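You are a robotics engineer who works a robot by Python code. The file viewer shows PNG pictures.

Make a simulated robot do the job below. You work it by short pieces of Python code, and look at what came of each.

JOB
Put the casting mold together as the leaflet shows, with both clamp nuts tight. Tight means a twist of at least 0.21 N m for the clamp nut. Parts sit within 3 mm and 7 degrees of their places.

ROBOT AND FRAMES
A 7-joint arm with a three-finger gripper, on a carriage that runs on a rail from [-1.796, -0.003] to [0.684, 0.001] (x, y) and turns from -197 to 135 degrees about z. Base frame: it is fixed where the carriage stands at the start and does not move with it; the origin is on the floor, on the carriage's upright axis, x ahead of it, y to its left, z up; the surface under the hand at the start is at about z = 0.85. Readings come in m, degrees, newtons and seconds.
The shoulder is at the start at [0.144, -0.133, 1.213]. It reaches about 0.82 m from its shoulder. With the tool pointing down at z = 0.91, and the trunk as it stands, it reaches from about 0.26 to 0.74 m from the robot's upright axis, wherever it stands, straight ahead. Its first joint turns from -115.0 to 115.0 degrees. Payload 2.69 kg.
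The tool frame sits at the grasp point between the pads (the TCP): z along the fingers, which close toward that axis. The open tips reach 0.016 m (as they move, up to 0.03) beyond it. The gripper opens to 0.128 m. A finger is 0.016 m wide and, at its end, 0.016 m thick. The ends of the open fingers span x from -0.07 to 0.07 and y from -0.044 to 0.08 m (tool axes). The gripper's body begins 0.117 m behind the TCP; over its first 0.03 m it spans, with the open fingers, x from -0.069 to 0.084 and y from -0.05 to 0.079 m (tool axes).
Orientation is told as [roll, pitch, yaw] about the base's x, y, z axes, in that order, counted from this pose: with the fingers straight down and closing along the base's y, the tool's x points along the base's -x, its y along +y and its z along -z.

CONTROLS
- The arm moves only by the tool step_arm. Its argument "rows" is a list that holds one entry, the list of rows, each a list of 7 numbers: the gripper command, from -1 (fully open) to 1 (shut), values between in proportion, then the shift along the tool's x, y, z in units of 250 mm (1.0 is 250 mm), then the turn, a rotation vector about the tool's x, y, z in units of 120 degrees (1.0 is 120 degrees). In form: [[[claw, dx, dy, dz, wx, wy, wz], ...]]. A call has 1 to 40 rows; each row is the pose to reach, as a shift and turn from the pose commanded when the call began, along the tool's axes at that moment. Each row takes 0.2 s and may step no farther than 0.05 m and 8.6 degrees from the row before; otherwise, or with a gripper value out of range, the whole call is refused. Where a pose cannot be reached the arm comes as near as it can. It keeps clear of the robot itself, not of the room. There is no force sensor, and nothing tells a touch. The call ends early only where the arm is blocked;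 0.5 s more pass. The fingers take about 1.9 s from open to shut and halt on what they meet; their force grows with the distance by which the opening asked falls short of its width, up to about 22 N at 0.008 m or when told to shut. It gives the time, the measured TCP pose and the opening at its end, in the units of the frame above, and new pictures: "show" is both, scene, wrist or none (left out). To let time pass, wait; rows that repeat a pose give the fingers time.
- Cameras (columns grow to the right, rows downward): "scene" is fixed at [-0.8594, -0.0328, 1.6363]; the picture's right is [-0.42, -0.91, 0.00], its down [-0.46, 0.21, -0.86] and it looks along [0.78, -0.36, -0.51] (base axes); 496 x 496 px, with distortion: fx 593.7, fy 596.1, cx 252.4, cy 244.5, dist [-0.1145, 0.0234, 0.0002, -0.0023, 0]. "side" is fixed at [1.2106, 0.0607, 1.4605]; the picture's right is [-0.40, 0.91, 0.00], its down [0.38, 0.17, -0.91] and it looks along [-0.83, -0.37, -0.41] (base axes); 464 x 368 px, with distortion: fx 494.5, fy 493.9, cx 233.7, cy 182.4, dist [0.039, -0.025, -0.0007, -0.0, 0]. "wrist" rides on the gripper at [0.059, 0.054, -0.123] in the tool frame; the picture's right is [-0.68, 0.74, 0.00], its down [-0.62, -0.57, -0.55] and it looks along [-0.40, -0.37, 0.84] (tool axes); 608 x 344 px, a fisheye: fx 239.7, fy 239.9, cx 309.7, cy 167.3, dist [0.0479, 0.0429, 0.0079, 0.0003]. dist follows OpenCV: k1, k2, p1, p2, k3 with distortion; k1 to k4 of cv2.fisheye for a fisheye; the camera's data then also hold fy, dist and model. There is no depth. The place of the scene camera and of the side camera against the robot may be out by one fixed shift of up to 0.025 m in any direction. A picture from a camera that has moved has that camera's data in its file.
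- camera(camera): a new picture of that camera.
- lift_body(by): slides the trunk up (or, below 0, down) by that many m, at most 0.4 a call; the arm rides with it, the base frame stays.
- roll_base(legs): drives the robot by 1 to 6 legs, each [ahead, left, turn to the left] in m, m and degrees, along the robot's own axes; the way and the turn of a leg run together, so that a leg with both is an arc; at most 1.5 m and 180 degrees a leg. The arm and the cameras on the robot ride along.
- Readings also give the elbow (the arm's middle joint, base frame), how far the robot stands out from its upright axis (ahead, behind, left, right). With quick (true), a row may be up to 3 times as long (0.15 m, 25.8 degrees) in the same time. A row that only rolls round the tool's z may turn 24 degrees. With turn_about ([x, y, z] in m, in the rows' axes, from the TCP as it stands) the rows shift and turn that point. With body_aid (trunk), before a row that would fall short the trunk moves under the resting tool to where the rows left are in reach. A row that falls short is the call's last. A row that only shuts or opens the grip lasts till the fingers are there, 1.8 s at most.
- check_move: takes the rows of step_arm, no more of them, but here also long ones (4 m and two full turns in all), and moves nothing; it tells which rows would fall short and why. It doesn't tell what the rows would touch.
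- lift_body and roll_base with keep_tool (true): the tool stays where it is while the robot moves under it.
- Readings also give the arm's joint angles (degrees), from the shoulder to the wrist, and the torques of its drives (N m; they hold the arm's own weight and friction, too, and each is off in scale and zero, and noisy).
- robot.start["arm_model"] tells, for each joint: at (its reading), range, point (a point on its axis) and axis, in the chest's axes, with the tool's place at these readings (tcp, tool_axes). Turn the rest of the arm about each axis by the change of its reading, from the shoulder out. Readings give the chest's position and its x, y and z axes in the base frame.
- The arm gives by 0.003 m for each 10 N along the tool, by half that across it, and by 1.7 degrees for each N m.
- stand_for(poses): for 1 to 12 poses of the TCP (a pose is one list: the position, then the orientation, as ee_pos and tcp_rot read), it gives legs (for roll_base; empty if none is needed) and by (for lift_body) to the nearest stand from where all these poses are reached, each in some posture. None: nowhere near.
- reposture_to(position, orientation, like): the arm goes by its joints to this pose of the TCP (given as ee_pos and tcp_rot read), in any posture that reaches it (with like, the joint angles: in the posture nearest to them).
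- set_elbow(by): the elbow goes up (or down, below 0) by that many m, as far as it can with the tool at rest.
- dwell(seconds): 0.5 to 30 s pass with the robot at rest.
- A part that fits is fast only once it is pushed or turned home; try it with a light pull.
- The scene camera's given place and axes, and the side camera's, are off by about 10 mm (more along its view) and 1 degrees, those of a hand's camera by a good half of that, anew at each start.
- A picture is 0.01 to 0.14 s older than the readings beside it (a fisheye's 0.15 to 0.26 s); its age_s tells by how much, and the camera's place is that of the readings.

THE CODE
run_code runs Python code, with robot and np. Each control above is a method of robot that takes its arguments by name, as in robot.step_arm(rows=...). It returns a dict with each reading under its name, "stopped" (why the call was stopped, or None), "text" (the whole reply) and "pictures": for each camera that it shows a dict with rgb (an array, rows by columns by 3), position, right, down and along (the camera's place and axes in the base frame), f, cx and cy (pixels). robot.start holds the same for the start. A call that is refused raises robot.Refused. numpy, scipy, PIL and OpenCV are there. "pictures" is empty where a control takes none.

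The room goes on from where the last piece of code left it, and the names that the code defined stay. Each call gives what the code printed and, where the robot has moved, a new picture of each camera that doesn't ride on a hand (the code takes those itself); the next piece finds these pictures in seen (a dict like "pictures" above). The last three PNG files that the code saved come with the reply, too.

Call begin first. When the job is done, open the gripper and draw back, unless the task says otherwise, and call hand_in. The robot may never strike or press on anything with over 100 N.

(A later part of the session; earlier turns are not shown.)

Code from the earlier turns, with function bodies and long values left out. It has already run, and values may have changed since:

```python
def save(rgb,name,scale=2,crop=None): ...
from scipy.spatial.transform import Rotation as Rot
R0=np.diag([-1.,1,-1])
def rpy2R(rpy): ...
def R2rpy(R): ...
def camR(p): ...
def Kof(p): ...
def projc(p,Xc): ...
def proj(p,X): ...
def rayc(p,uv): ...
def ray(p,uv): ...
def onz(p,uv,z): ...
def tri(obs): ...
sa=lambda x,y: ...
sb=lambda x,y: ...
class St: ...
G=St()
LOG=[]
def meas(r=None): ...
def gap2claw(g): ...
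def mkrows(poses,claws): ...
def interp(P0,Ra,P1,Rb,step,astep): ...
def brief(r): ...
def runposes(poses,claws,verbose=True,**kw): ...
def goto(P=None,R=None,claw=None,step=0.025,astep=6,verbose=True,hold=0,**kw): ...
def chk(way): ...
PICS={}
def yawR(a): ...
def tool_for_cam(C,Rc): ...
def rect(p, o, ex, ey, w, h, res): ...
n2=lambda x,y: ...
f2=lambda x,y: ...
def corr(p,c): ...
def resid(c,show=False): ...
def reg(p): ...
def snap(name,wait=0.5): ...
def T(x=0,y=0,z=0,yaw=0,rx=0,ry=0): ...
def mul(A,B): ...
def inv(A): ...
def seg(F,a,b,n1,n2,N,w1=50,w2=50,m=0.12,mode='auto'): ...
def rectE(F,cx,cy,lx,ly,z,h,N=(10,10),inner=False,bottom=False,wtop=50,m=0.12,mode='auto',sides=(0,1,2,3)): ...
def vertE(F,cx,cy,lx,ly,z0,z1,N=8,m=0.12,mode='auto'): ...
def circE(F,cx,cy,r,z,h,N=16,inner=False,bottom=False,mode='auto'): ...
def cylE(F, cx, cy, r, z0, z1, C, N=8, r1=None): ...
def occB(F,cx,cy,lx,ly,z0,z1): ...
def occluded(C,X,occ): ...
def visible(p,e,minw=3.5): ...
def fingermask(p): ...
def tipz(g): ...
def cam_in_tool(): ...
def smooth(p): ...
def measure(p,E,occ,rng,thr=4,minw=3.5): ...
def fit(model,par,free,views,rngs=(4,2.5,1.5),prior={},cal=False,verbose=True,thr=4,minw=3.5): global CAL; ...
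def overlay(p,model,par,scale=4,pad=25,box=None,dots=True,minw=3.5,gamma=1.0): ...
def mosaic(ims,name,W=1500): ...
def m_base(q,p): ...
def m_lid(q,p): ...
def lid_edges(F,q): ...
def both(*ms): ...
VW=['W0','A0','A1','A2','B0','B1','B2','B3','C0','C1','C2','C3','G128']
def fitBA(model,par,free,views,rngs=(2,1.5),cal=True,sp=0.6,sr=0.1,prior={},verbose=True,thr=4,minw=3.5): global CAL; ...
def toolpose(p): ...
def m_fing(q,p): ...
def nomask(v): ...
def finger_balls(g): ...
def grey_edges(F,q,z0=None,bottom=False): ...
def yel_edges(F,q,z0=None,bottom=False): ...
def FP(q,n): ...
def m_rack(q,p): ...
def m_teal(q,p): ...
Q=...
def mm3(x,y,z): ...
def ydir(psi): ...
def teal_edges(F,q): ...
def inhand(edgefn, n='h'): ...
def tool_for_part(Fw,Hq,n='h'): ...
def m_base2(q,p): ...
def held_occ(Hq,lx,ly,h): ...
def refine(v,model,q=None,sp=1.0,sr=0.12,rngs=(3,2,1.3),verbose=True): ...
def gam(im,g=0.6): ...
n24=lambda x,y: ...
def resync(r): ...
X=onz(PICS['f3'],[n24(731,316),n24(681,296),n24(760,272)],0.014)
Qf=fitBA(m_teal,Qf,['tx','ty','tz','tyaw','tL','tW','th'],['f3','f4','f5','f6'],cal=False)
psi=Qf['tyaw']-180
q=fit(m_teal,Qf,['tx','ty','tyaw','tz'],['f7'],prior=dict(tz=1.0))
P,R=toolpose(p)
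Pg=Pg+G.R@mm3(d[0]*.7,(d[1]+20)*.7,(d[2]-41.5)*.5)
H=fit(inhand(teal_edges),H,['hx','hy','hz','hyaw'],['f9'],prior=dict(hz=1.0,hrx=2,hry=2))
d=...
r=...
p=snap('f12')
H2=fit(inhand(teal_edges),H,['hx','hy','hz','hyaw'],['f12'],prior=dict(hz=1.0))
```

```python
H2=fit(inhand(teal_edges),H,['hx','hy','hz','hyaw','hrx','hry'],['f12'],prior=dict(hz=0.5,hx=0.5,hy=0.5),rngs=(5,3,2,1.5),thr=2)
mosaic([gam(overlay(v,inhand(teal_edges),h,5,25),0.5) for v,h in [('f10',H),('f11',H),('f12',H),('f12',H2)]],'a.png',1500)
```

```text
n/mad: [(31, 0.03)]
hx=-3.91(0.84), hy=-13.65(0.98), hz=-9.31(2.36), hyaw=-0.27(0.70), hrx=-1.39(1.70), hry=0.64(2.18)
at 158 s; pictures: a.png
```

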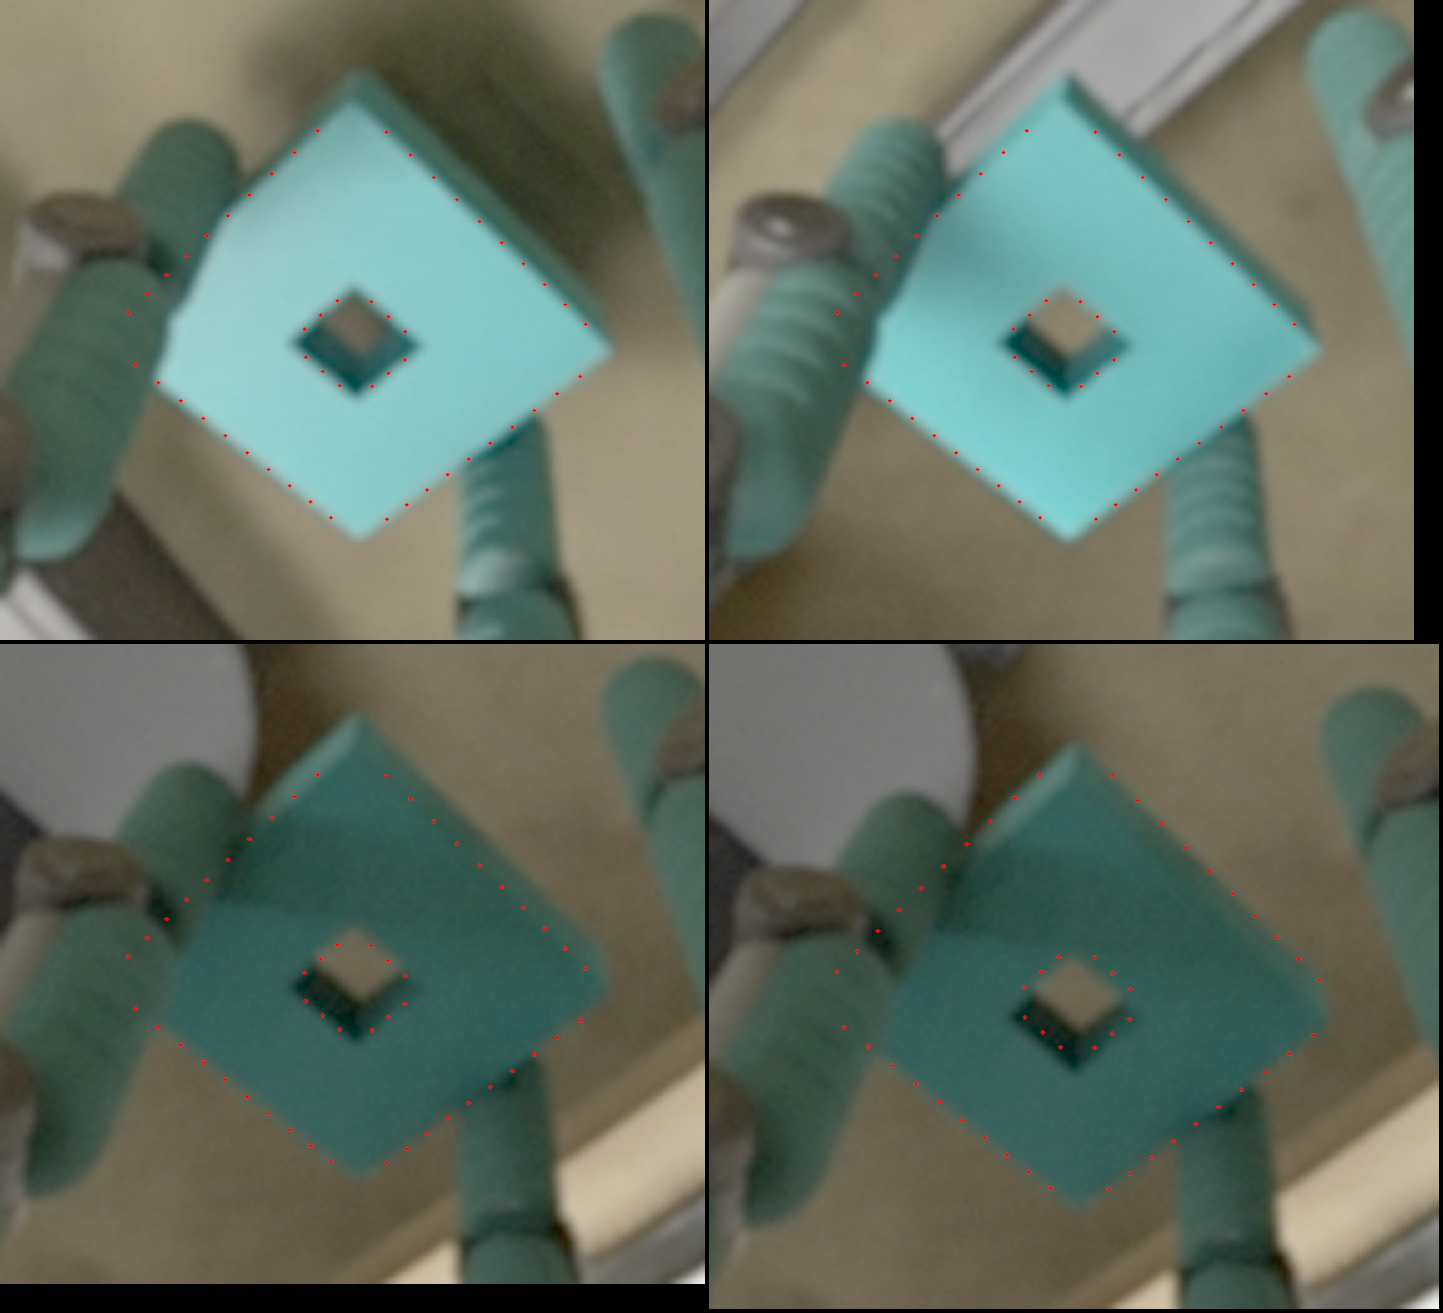

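```python
r=robot.roll_base(legs=[[0.27,0,0]]); G.last=r; print(r['stopped'],r['ee_pos'],r['tcp_rot'],r['finger_gap'],r['robot x, y, heading']); G.pos=G.pos+[0.27,0,0]
assert not r['stopped']
goto([0.30,-0.34,1.12],yawR(-90),step=0.015)
r=robot.lift_body(by=-0.08); G.last=r; G.pos=G.pos+[0,0,-0.08]; print(r['stopped'],r['ee_pos'],r['finger_gap'],r['trunk travel left (down, up)'])
H.update(hx=0.0,hy=-19.05,hz=-15.7,hyaw=0.03)
psi=Q['byaw']-180
P,R=tool_for_part(T(Q['bx'],Q['by'],908,psi),H)
goto([P[0],P[1],1.04],R,step=0.015)
assert abs(G.last['finger_gap']-0.0634)<0.001
goto(P,R,step=0.015); p=snap('t4')
mb=both(m_base,held_occ(H,54.5,54.5,13))
P1,R1=refine('t4',mb)
Fw=mul((P1,R1@R0),FP(H,'h')); print('block',Fw[0]*1000,Rot.from_matrix(Fw[1]).as_euler('xyz',degrees=True))
def withH(q,H): return dict(q,**{k:H[k] for k in H if k[0]=='h'})
mosaic([overlay('t4',both(mb,inhand(teal_edges)),withH(Q,H),3.5,box=(130,0,500,300))],'a.png')
```

```text
None [0.4511, -0.0906, 1.0507] [0.1, 0.0, -90.1] 0.0634 [-0.0002, -0.0016, -0.0]
t=168.2 pos [0.2979, -0.3402, 1.1185] rot [0.2, 0.1, -90.1] gap 0.0634 err(mm) [-2.1 -0.2 -1.5] q [43.8, 18.0, 4.3, 123.7, -16.1, 60.8, 11.8]  
None [0.298, -0.34, 1.0403] 0.0634 [-0.768, 0.222]
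t=173.3 pos [0.112, -0.4024, 1.0394] rot [0.1, 0.3, 179.8] gap 0.0634 err(mm) [-2.6 -0.5 -0.6] q [55.0, 43.2, 6.8, 120.9, -16.1, 61.1, 65.4]  
t=175.5 pos [0.1124, -0.4022, 0.9232] rot [0.0, 0.1, 180.0] gap 0.0634 err(mm) [-2.2 -0.3 -0.5] q [50.8, 48.9, 24.7, 130.1, -7.1, 29.1, 72.7]  
n/mad: [(99, 0.25)]

t4 tool - cmd [-1.57  0.86 -0.14] [ 0.07 -0.21 -0.24]
block [ 113.0773 -381.935   907.888 ] [ -0.0724   0.2121 179.9509]
at 176 s; pictures: scene, side, a.png
```

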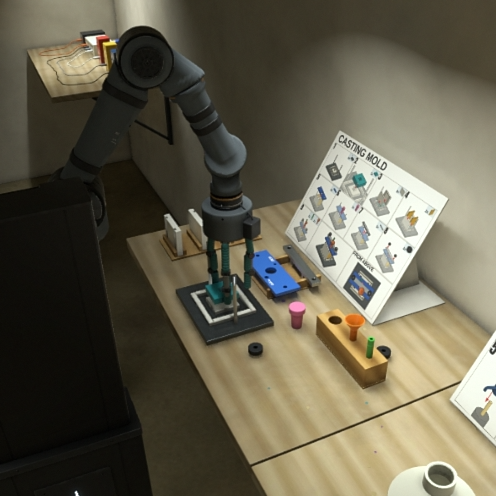

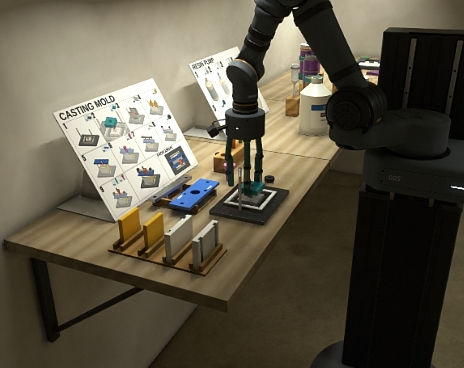

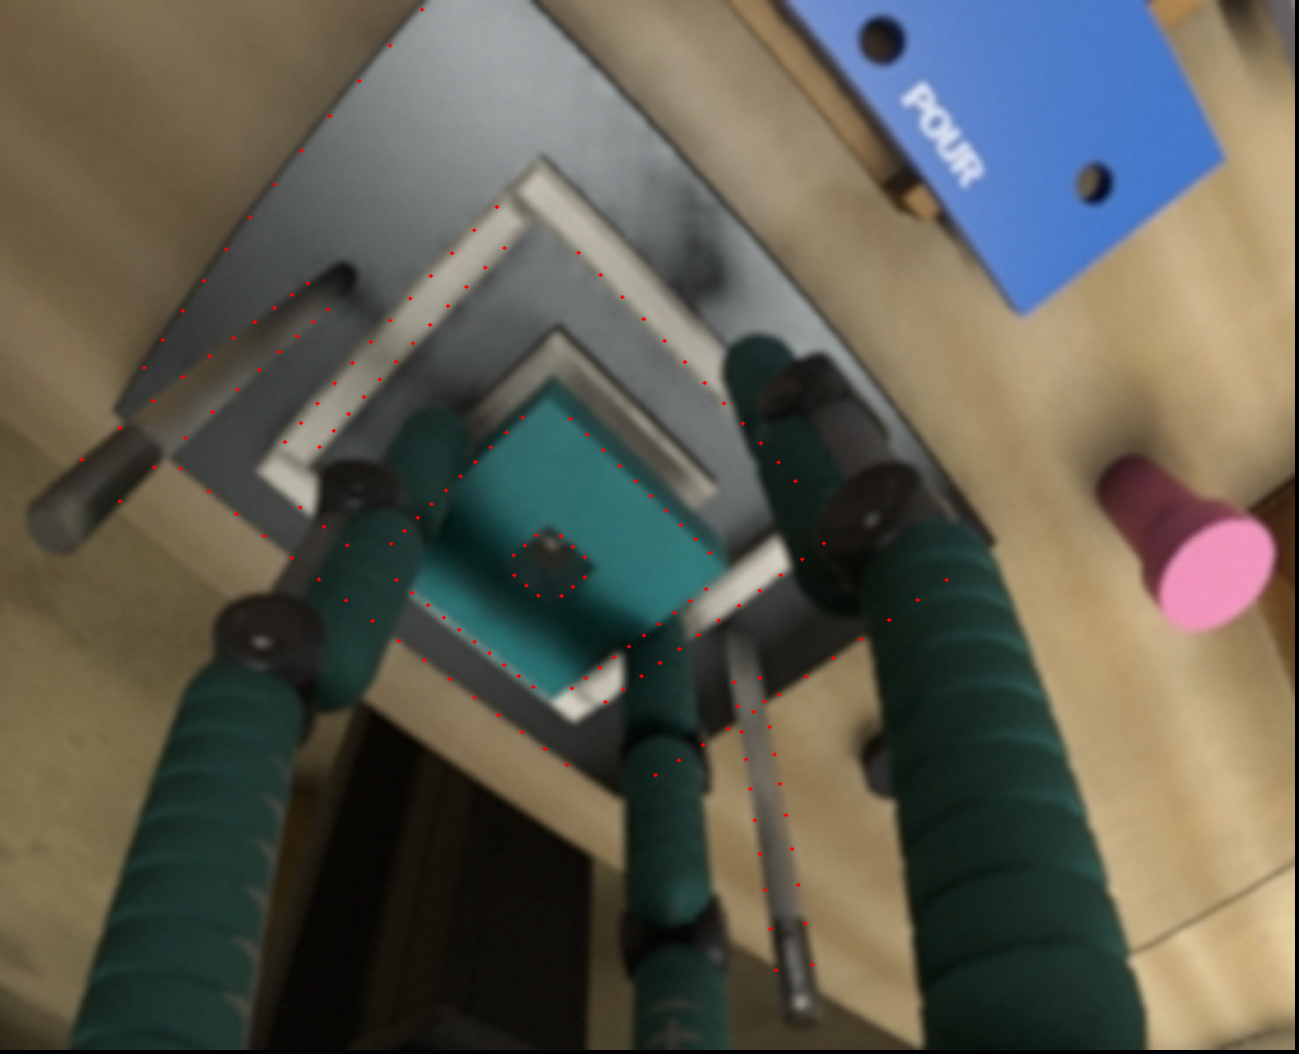

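```python
def m_base(q,p):
    F=T(q['bx'],q['by'],0,q['byaw']); h=q['fz']-q['plz']
    E=rectE(F,0,0,q['plx'],q['ply'],q['plz'],12,(20,16),mode='sil')
    E+=rectE(F,0,0,q['fox'],q['foy'],q['fz'],h,(14,14),wtop=8,mode='top')+rectE(F,0,0,q['fix'],q['fiy'],q['fz2'],h,(14,14),inner=True,wtop=8,mode='sil')
    if not q.get('tealin'):
        E+=rectE(F,0,0,q['px'],q['py'],q['pz'],q['pz']-q['plz'],(10,10),mode='top')
        if q.get('peg',1): E+=rectE(F,0,0,q['pegw'],q['pegw'],q['pegz'],10,(3,3),m=0.25,mode='top')
    for sg in(-1,1):
        E+=cylE(F,sg*q['rodx'],0,q['rodr'],q['plz']+6,q['thz']-6,p['position'],14)+cylE(F,sg*q['rodx'],0,q['thr'],q['thz']+3,q['rodz']-3,p['position'],5)
        E+=circE(F,sg*q['rodx'],0,q['thr'],q['rodz'],20,12,mode='sil')
    occ=[occB(F,0,0,q['pegw']-1,q['pegw']-1,q['pz'],q['pegz']-.5)]
    return E,occ
Q.update(fz2=874,pegw=12,pegz=886,rodr=3.0,thr=3.6,thz=962,rodz=982,peg=1)
PICS['t3']['gap']=0.0517
fr=['bx','by','byaw','plx','ply','plz','fox','foy','fix','fiy','fz','fz2','px','py','pz','pegw','pegz','rodx','rodr','thr','rodz','lx','ly','lz','lyaw','lL','lW','lhx','lhr','lcr']
Q2=fitBA(both(m_base,m_lid),Q,fr,VW+['t3','f0','D4','D0','D1'],rngs=(3,2,1.5,1.2),cal=False)
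mosaic([overlay('t3',both(m_base,m_lid),Q2,5,box=(160,0,460,290))],'a.png')
```

```text
n/mad: [(287, 0.2), (328, 0.2), (248, 0.29), (87, 0.14), (306, 0.22), (317, 0.25), (285, 0.17), (310, 0.19), (246, 0.32), (312, 0.17), (300, 0.21), (252, 0.19), (308, 0.31), (196, 0.3), (118, 0.27), (213, 0.27), (233, 0.42), (206, 0.34)]
bx=114.42(0.20), by=-382.91(0.17), byaw=0.19(0.03), plx=198.13(0.27), ply=150.30(0.22), plz=863.19(0.41), fox=114.77(0.16), foy=104.00(0.14), fix=99.61(0.21), fiy=88.64(0.20), fz=874.38(0.38), fz2=875.31(0.40), px=55.05(0.11), py=54.67(0.11), pz=873.82(0.37), pegw=10.93(0.13), pegz=884.75(0.39), rodx=72.17(0.08), rodr=3.53(0.02), thr=3.64(0.04), rodz=983.04(0.27), lx=165.09(0.19), ly=-522.85(0.21), lz=882.30(0.35), lyaw=0.24(0.05), lL=174.07(0.21), lW=60.74(0.13), lhx=72.11(0.10), lhr=3.97(0.05), lcr=12.73(0.05)
at 176 s; pictures: a.png
```

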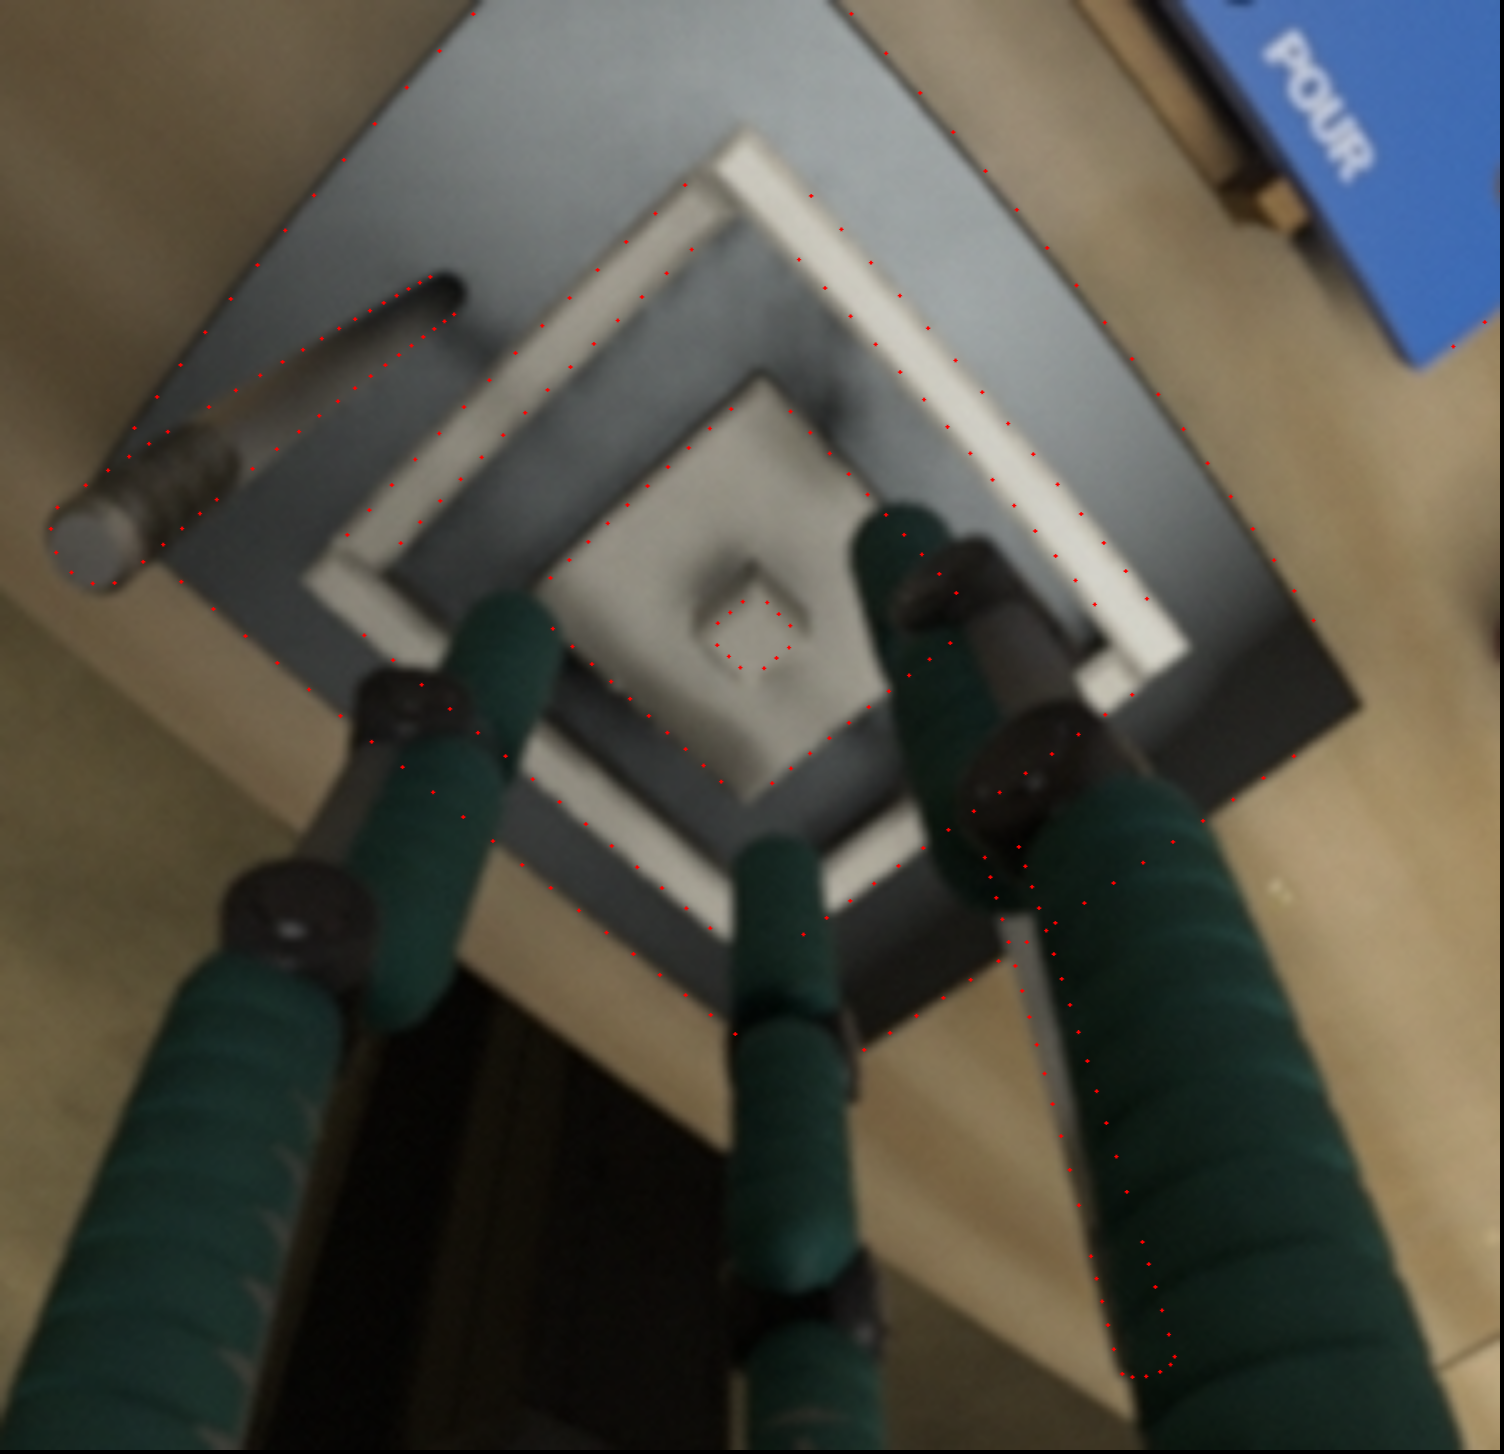

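```python
Q=Q2
def partpose(P,R,H,n='h'): return mul((P,R@R0),FP(H,n))
def showF(nm,F,ref=None):
    if ref is not None: F=mul(inv(ref),F)
    print(nm,np.round(F[0]*1000,2),np.round(Rot.from_matrix(F[1]).as_euler('xyz',degrees=True),2))
FB=lambda:T(Q['bx'],Q['by'],0,Q['byaw'])
mb=both(m_base,held_occ(H,54.5,54.5,13),m_lid)
P1,R1=refine('t4',mb); showF('block/base',partpose(P1,R1,H),FB())
G.pos=G.pos+(P1-G.pos)*np.array([1,1,0.5])*0.9
P,R=tool_for_part(T(Q['bx'],Q['by'],900,psi),H)
goto(P,R,step=0.005); p=snap('t5')
P1,R1=refine('t5',mb); showF('block/base',partpose(P1,R1,H),FB())
H2=fit(inhand(teal_edges),H,['hx','hy','hz','hyaw'],['t5'],prior=dict(hz=0.3),rngs=(1.5,1.2))
mosaic([overlay('t5',both(mb,inhand(teal_edges)),withH(Q,H),4,box=(160,30,460,270))],'a.png')
```

```text
n/mad: [(214, 0.35)]

t4 tool - cmd [-1.63  0.76 -0.87] [ 0.05 -0.25 -0.3 ]
block/base [ -1.37   0.87 907.14] [ -0.05   0.25 179.7 ]
t=179.0 pos [0.1164, -0.4019, 0.9157] rot [0.0, 0.1, 180.0] gap 0.0634 err(mm) [ 1.9  0.1 -0. ] q [50.3, 49.0, 26.3, 130.0, -6.6, 27.5, 73.4]  
n/mad: [(208, 0.44)]

t5 tool - cmd [ 0.65 -0.36  0.06] [ 0.01 -0.07 -0.17]
block/base [  0.73  -0.36 900.06] [ -0.01   0.07 179.83]
n/mad: [(32, 0.11)]
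hx=0.64(0.27), hy=-19.69(0.28), hz=-17.29(0.61), hyaw=0.04(0.43)
at 180 s; pictures: scene, side, a.png
```

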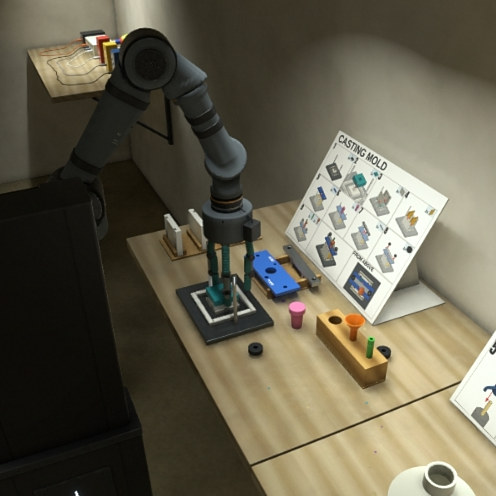

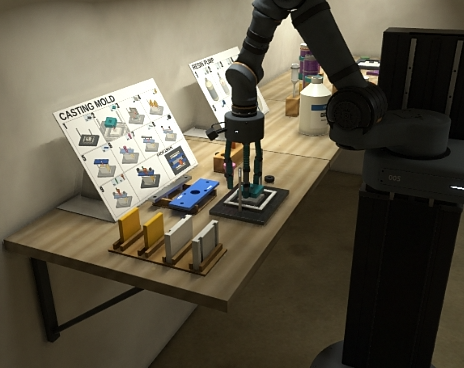

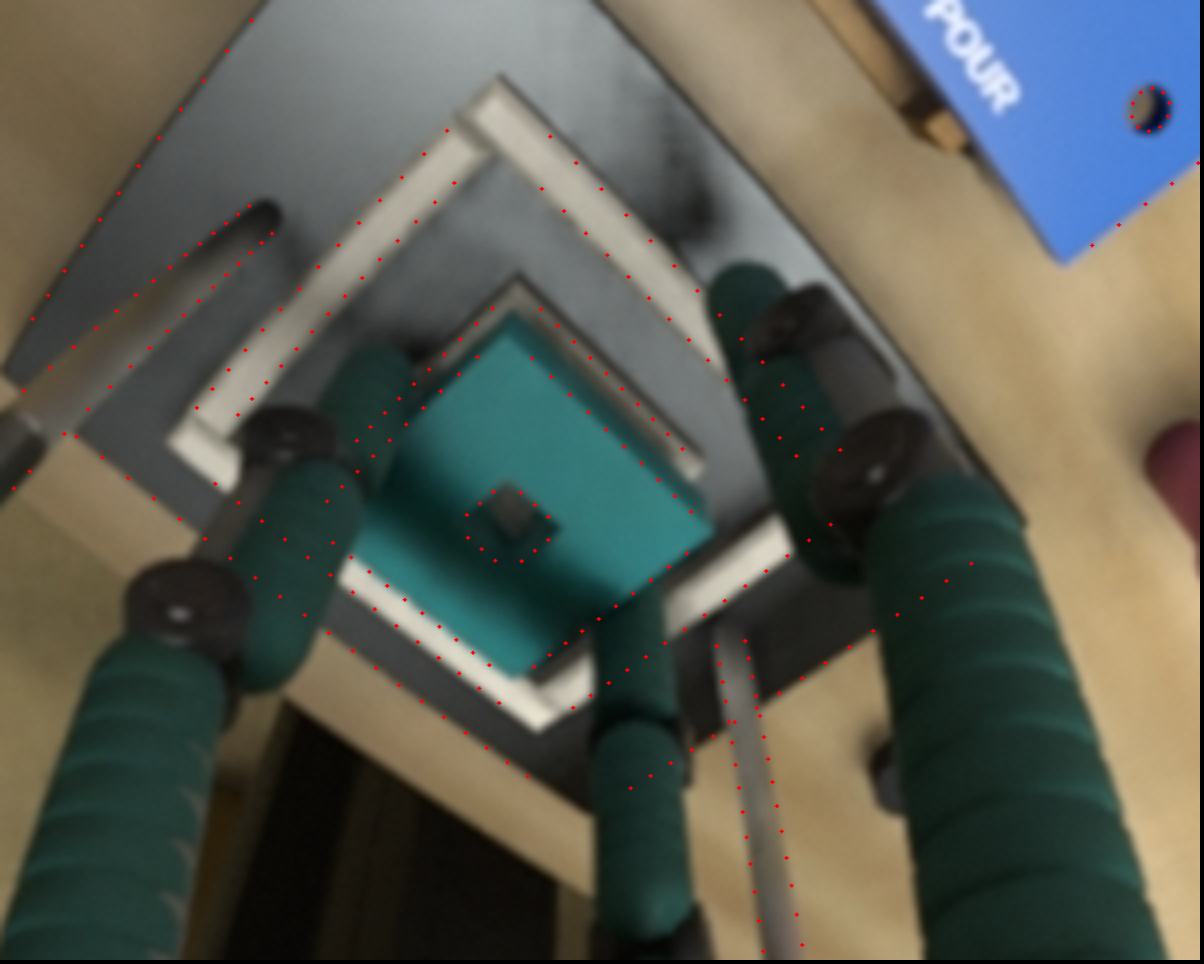

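```python
P,R=tool_for_part(T(Q['bx']-0.4,Q['by']+0.2,886.6,psi),H)
goto(P,R,step=0.002); p=snap('t6')
P1,R1=refine('t6',mb); showF('block/base',partpose(P1,R1,H),FB())
H2=fit(inhand(teal_edges),H,['hx','hy','hz','hyaw'],['t6'],prior=dict(hz=0.3),rngs=(1.5,1.2))
print(G.last['joint torques'],LOG[-2][2]['joint torques'])
mosaic([gam(overlay('t6',both(mb,inhand(teal_edges)),withH(Q,H),4,box=(160,30,460,270)))],'a.png')
```

```text
t=183.2 pos [0.1149, -0.4023, 0.9042] rot [0.1, 0.1, 180.0] gap 0.0634 err(mm) [ 0.8 -0.5  1.9] q [49.9, 49.7, 28.5, 130.2, -6.0, 24.6, 74.0]  
n/mad: [(188, 0.37)]

t6 tool - cmd [ 0.61 -0.24  2.7 ] [-0.11 -0.08 -0.12]
block/base [  0.27  -0.07 889.27] [  0.11   0.08 179.88]
n/mad: [(31, 0.06)]
hx=0.28(0.27), hy=-19.19(0.25), hz=-16.03(0.51), hyaw=-0.00(0.39)
[0.6, 0.92, -7.84, -1.61, -0.24, 0.02, -0.01] [-0.22, 0.19, -9.48, -2.84, 0.08, -0.05, -0.03]
at 184 s; pictures: scene, side, a.png
```

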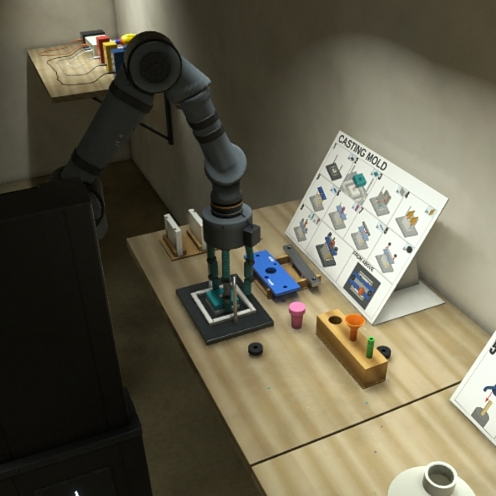

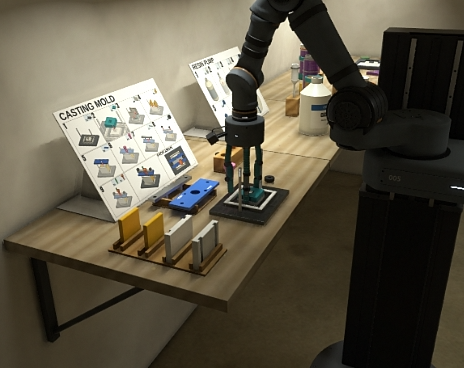

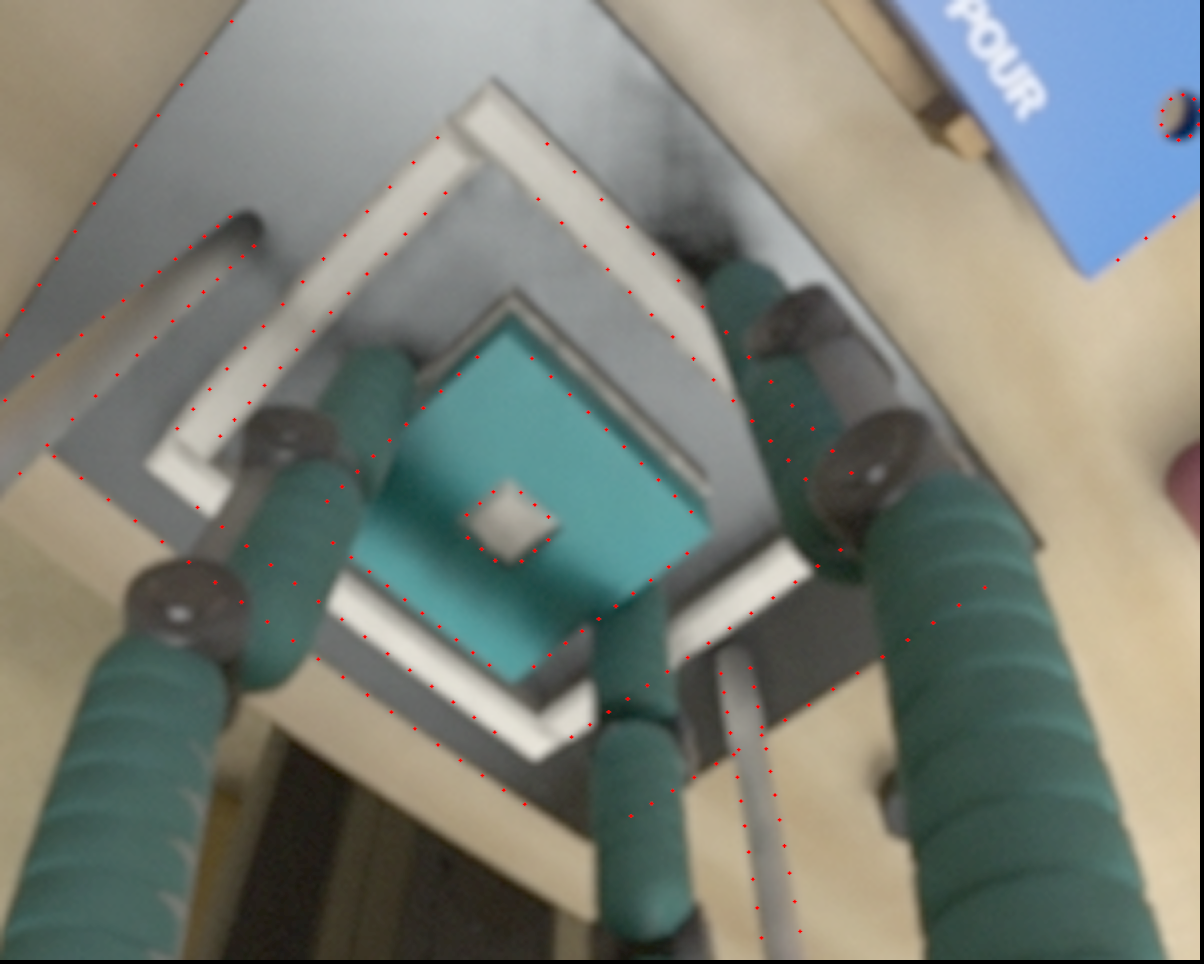

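```python
goto(G.pos+[0,0,0.0015],step=0.002)
goto(claw=gap2claw(0.080))
goto(G.pos+[0,0,0.04],step=0.01); p=snap('t7')
goto([G.pos[0],G.pos[1],1.03]); p=snap('t8')
goto([0.114,-0.41,1.03],yawR(-90),astep=8); p=snap('t9')
Q.update(tealin=1,tx=Q['bx'],ty=Q['by'],tz=888,tyaw=0.2,tL=54.8,tW=54.8,th=14.1)
def m_teal(q,p):
    F=FP(q,'t'); return rectE(F,0,0,q['tL'],q['tW'],0,q['tH'],(10,10),mode='top'),[occB(F,0,0,q['tL'],q['tW'],-24,0)]
Q=fitBA(both(m_base,m_teal,m_lid),Q,['tx','ty','tz','tyaw'],['t7','t8','t9'],cal=False,rngs=(2.5,1.5,1.2))
showF('teal/base',FP(Q,'t'),FB())
mosaic([overlay(v,both(m_base,m_teal),Q,3.5,0) for v in ['t7','t9']],'a.png',1900)
```

```text
t=186.3 pos [0.1147, -0.4023, 0.9042] rot [0.0, 0.1, 179.9] gap 0.0634 err(mm) [ 0.6 -0.5  0.4] q [50.0, 49.6, 28.4, 130.2, -6.0, 24.7, 74.0]  
t=186.9 pos [0.115, -0.4021, 0.9036] rot [0.0, 0.1, 179.9] gap 0.0796 err(mm) [ 0.9 -0.3 -0.2] q [49.9, 49.7, 28.6, 130.2, -6.0, 24.5, 74.2]  
t=188.1 pos [0.1136, -0.4005, 0.9428] rot [0.1, 0.1, 180.0] gap 0.0796 err(mm) [-0.5  1.3 -1. ] q [50.9, 48.4, 21.0, 129.1, -8.7, 34.7, 71.8]  
t=189.8 pos [0.1142, -0.4023, 1.0307] rot [0.1, 0.1, 180.0] gap 0.0796 err(mm) [ 0.1 -0.5  0.7] q [53.4, 45.1, 8.1, 121.4, -15.7, 58.9, 65.7]  
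t=193.1 pos [0.1139, -0.4089, 1.0288] rot [0.1, 0.0, -90.1] gap 0.0796 err(mm) [-0.1  1.1 -1.2] q [67.6, 23.8, 5.9, 124.5, -15.4, 58.0, -16.9]  
n/mad: [(250, 0.22), (271, 0.23), (251, 0.25)]
tx=113.93(0.11), ty=-382.20(0.11), tz=887.17(0.36), tyaw=-0.19(0.24)
teal/base [ -0.49   0.71 887.17] [ 0.    0.   -0.38]
at 194 s; pictures: scene, side, a.png
```

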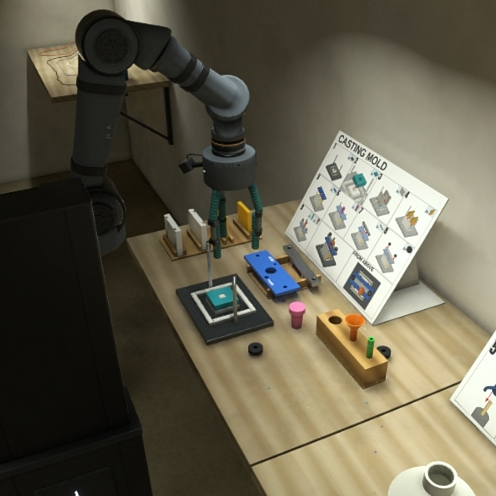

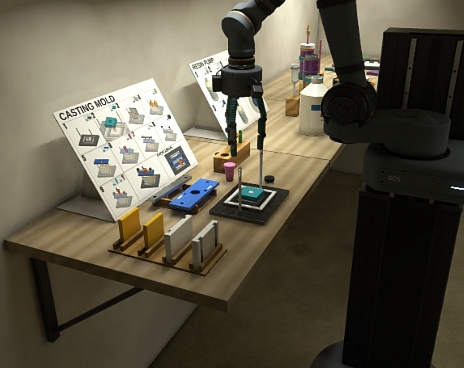

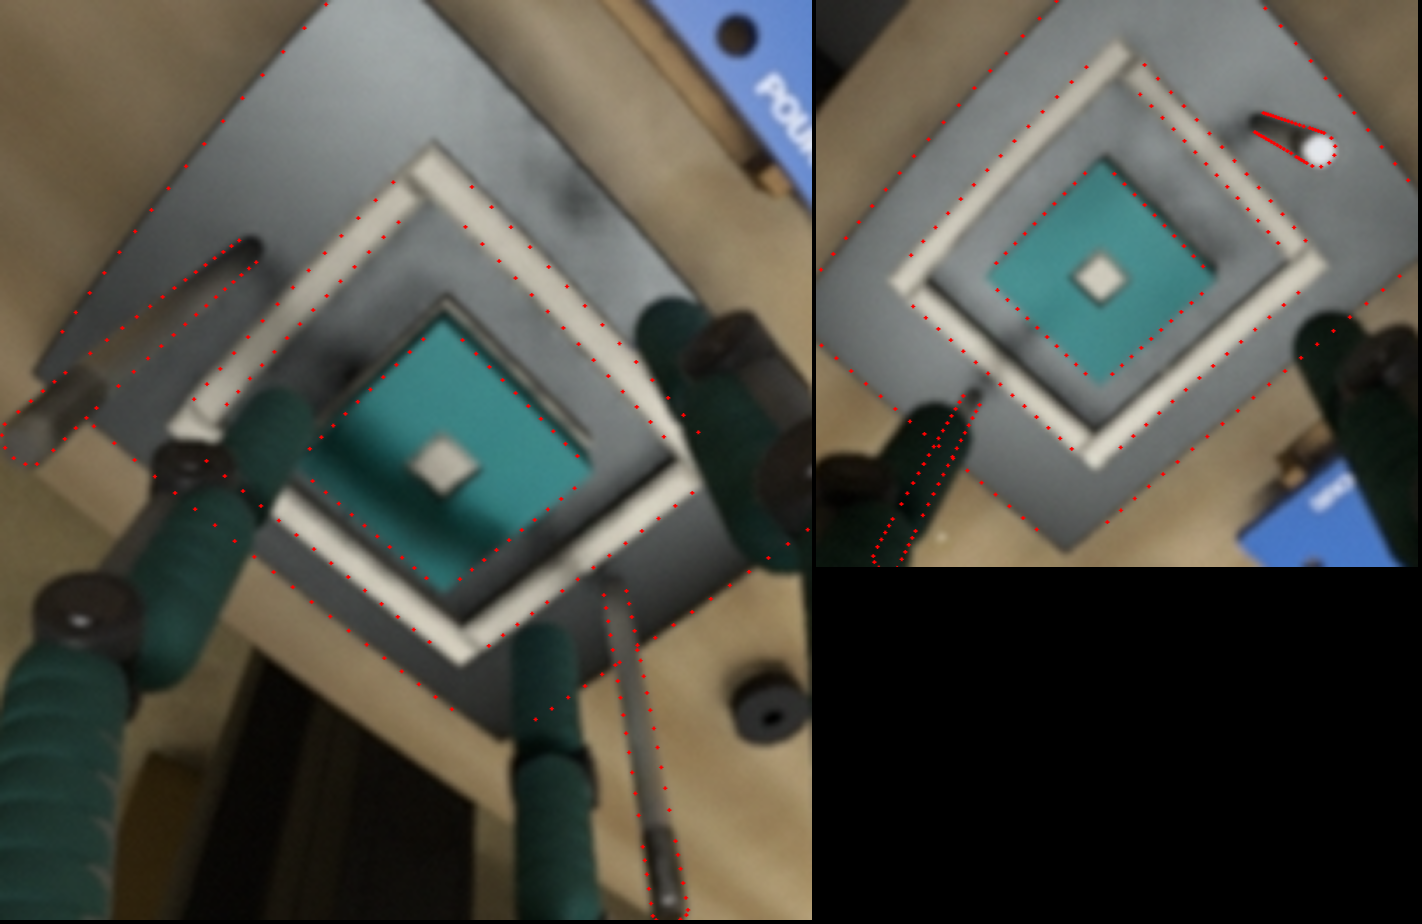

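```python
def cur_tool_in(v): return toolpose(PICS[v])
psi=-180+0.35
Q['inrack']=('A','B','Y1','Y2')
Pg=mm3(Q['Ax'],Q['Ay'],Q['Az']+3)-ydir(psi)*0.0045
goto([Pg[0],Pg[1],1.03],yawR(psi),claw=gap2claw(0.052),astep=8)
goto(Pg+[0,0,0.035],step=0.015); p=snap('a0')
q=fitBA(m_rack,Q,[],['a0'],cal=False,sp=1.5,rngs=(3,2,1.3))
P1,R1=toolpose(p); print('tool-cmd',(P1-G.pos)*1000); showF('wall in tool',FP(Q,'A'),(P1,R1@R0))
mosaic([overlay('a0',m_rack,Q,2.4,box=(0,0,608,344))],'a.png')
```

```text
t=196.8 pos [0.4033, -0.3618, 1.0288] rot [-0.2, -0.1, 179.8] gap 0.0517 err(mm) [-0.4  1.  -1.2] q [25.4, 30.2, 22.4, 99.6, -18.8, 68.4, 105.8]  
t=198.1 pos [0.4037, -0.3645, 0.9638] rot [-0.2, 0.1, 180.0] gap 0.0517 err(mm) [-0.  -1.7 -0.3] q [23.1, 33.6, 29.7, 105.2, -13.8, 52.9, 109.2]  
n/mad: [(98, 0.31)]

tool-cmd [-0.0431 -1.3958  0.8642]
wall in tool [ -0.06   3.26 -38.85] [  -0.04    0.01 -179.63]
at 199 s; pictures: scene, side, a.png
```

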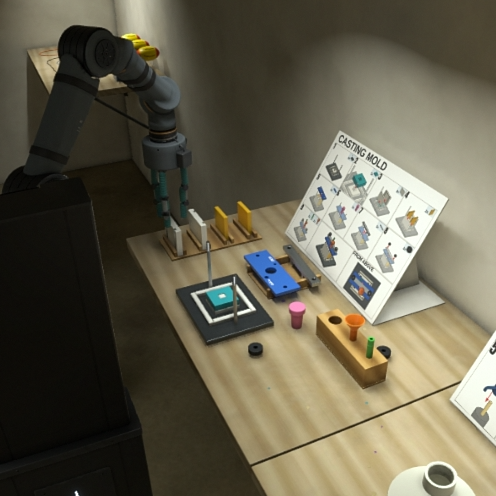

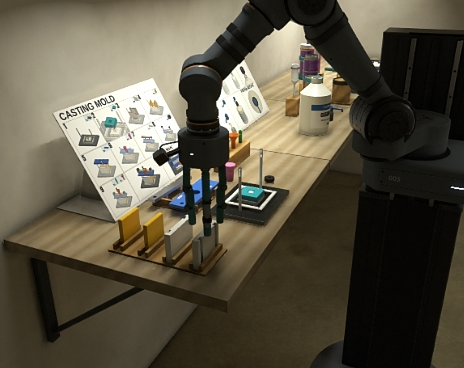

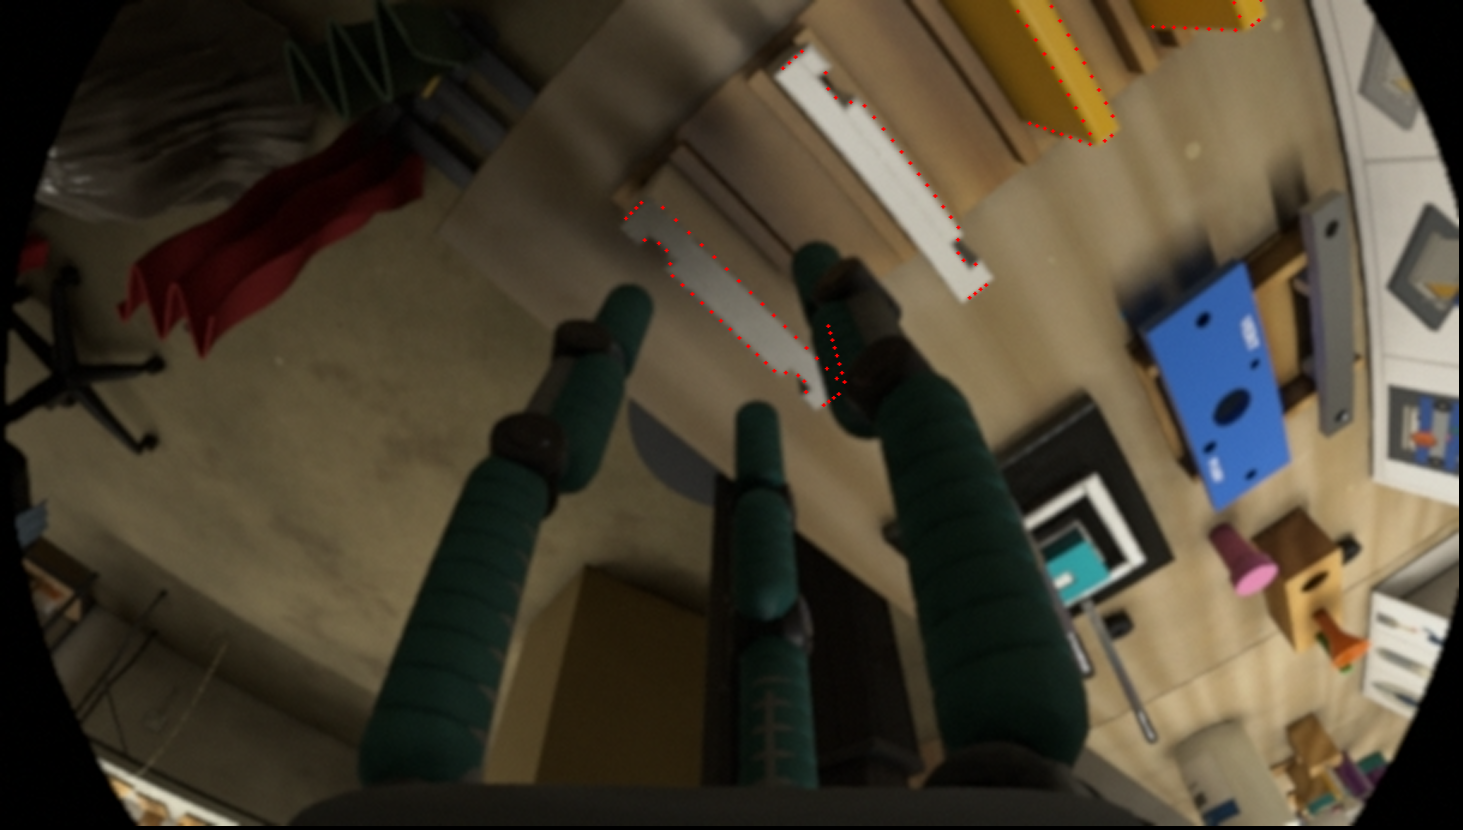

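```python
goto(Pg+mm3(0,1.1,-0.5),step=0.008)
goto(claw=1); p=snap('a1')
goto(G.pos+[0,0,0.025],step=0.005); p=snap('a2')
ge=lambda F,q:grey_edges(F,q,z0=-q['gH'],bottom=True)
H=dict(Q,hx=0,hy=4.7,hz=-3,hyaw=180,hrx=0,hry=0)
H=fit(inhand(ge),H,['hx','hy','hz','hyaw','hrx','hry','gH'],['a2'],prior=dict(hz=1.0,hrx=1,hry=1,gH=3),rngs=(3,2,1.3),thr=3)
mosaic([gam(overlay(v,inhand(ge),H,4.5,25)) for v in ['a1','a2']],'a.png',1700)
```

```text
t=200.1 pos [0.4044, -0.3619, 0.9294] rot [-0.2, -0.1, -180.1] gap 0.0517 err(mm) [ 0.7 -0.2  0.8] q [21.8, 35.2, 34.2, 107.3, -11.5, 44.9, 111.0]  
t=201.0 pos [0.4044, -0.3619, 0.9293] rot [-0.2, -0.1, -180.1] gap 0.0234 err(mm) [ 0.7 -0.2  0.7] q [21.8, 35.3, 34.2, 107.4, -11.4, 44.8, 111.0]  
t=202.9 pos [0.4051, -0.363, 0.9531] rot [-0.3, 0.0, -180.0] gap 0.0234 err(mm) [ 1.4 -1.3 -0.5] q [22.4, 34.5, 30.8, 106.2, -13.0, 50.2, 109.7]  
n/mad: [(29, 0.1)]
hx=-0.63(0.38), hy=4.41(0.75), hz=-3.35(1.98), hyaw=180.10(0.54), hrx=-0.20(0.85), hry=0.27(0.41), gH=69.62(4.52)
at 203 s; pictures: scene, side, a.png
```

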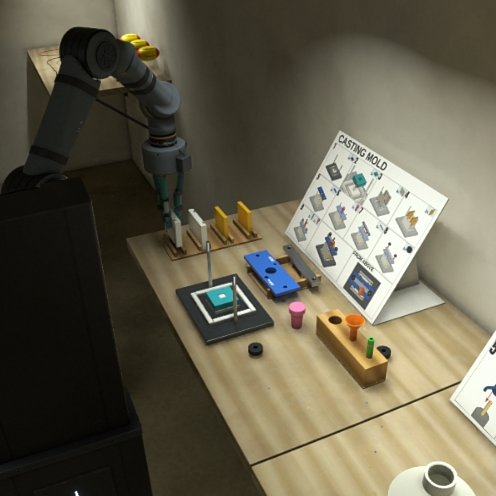

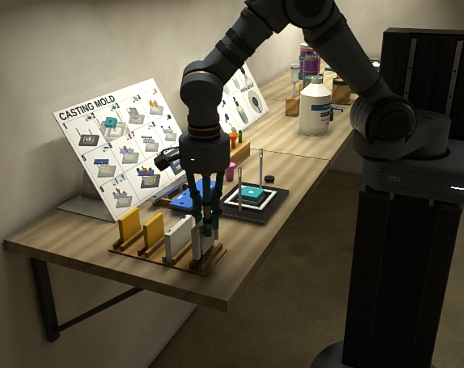

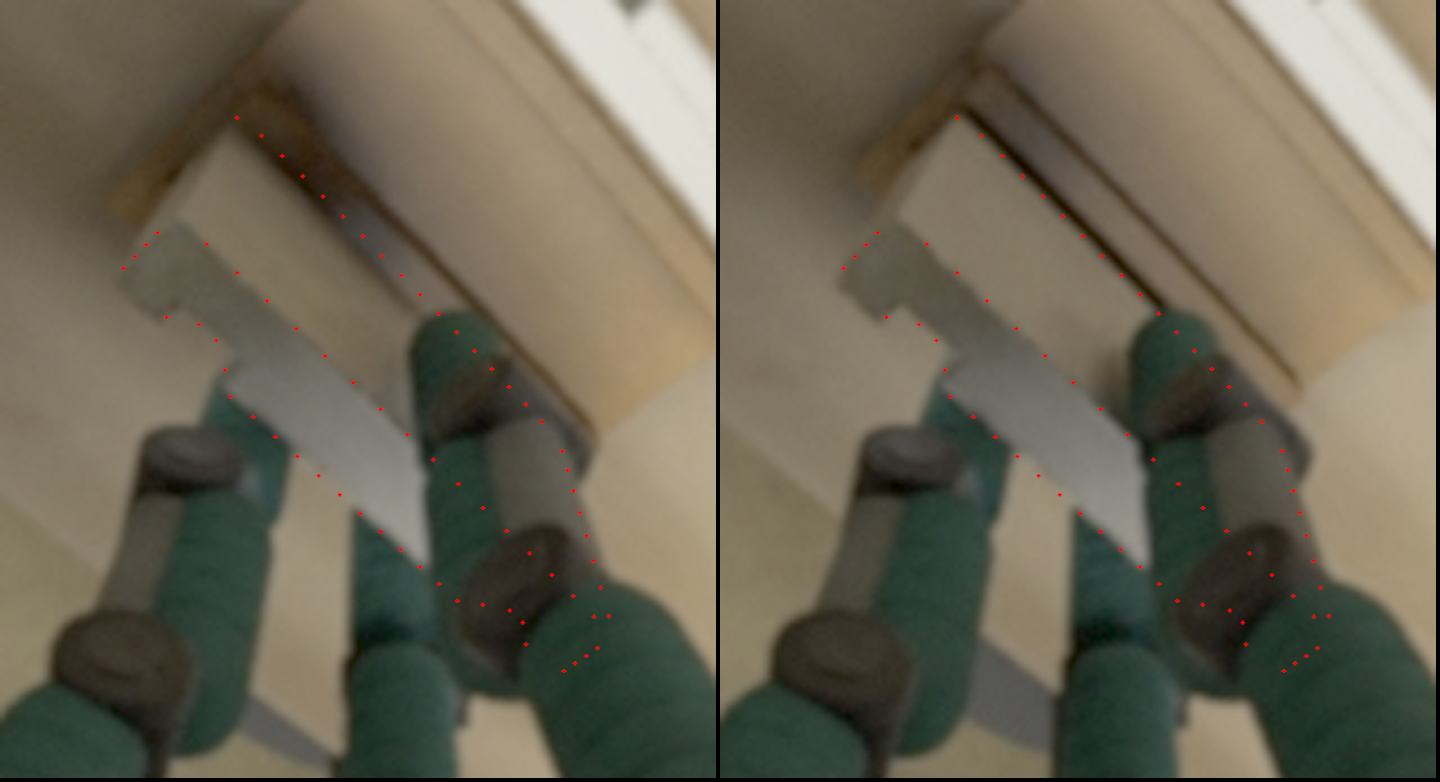

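```python
H.update(hx=-0.6,hy=4.65,hz=-3.3,hyaw=180,hrx=0,hry=0,gH=70)
goto([G.pos[0],G.pos[1],1.075],step=0.02)
def inbase(x,y,z,yaw=0): return mul(FB(),T(x,y,z,yaw))
P,R=tool_for_part(inbase(0,-36.2,890+70),H)
goto([P[0],P[1],1.075],R,step=0.02)
assert abs(G.last['finger_gap']-0.0234)<0.001
goto(P,R,step=0.015); p=snap('a3')
mb=both(m_base,m_teal,m_lid,held_occ(H,96,14,70))
P1,R1=refine('a3',mb); showF('wall/base',partpose(P1,R1,H),FB())
H2=fit(inhand(ge),H,['hx','hy','hz','hyaw','hrx','hry'],['a3'],prior=dict(hz=0.3,hrx=.5,hry=.5),rngs=(2,1.3),thr=3)
mosaic([gam(overlay('a3',both(mb,inhand(ge)),withH(Q,H),4,box=(160,0,460,270)),0.8)],'a.png')
```

```text
t=205.2 pos [0.4041, -0.3629, 1.0744] rot [-0.2, 0.1, 180.0] gap 0.0234 err(mm) [ 0.4 -1.2 -0.6] q [26.5, 28.8, 19.0, 93.4, -22.7, 80.2, 101.8]  
t=209.3 pos [0.1126, -0.4138, 1.0755] rot [-0.2, 0.2, 180.0] gap 0.0234 err(mm) [-1.3  0.7  0.5] q [55.6, 41.8, 6.0, 111.9, -20.3, 73.4, 62.1]  
t=211.3 pos [0.1132, -0.4154, 0.9635] rot [-0.3, -0.1, -179.9] gap 0.0234 err(mm) [-0.7 -0.9  0.2] q [51.1, 47.7, 19.8, 123.8, -11.0, 42.6, 70.0]  
n/mad: [(180, 0.33)]

a3 tool - cmd [-0.41 -0.8   0.59] [ 0.24 -0.14 -0.22]
wall/base [ -0.43 -36.99 960.57] [ 0.24 -0.14 -0.22]
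n/mad: [(28, 0.1)]
hx=-0.06(0.20), hy=4.51(0.38), hz=-3.36(0.53), hyaw=180.20(0.60), hrx=0.05(0.22), hry=0.01(0.26)
at 212 s; pictures: scene, side, a.png
```

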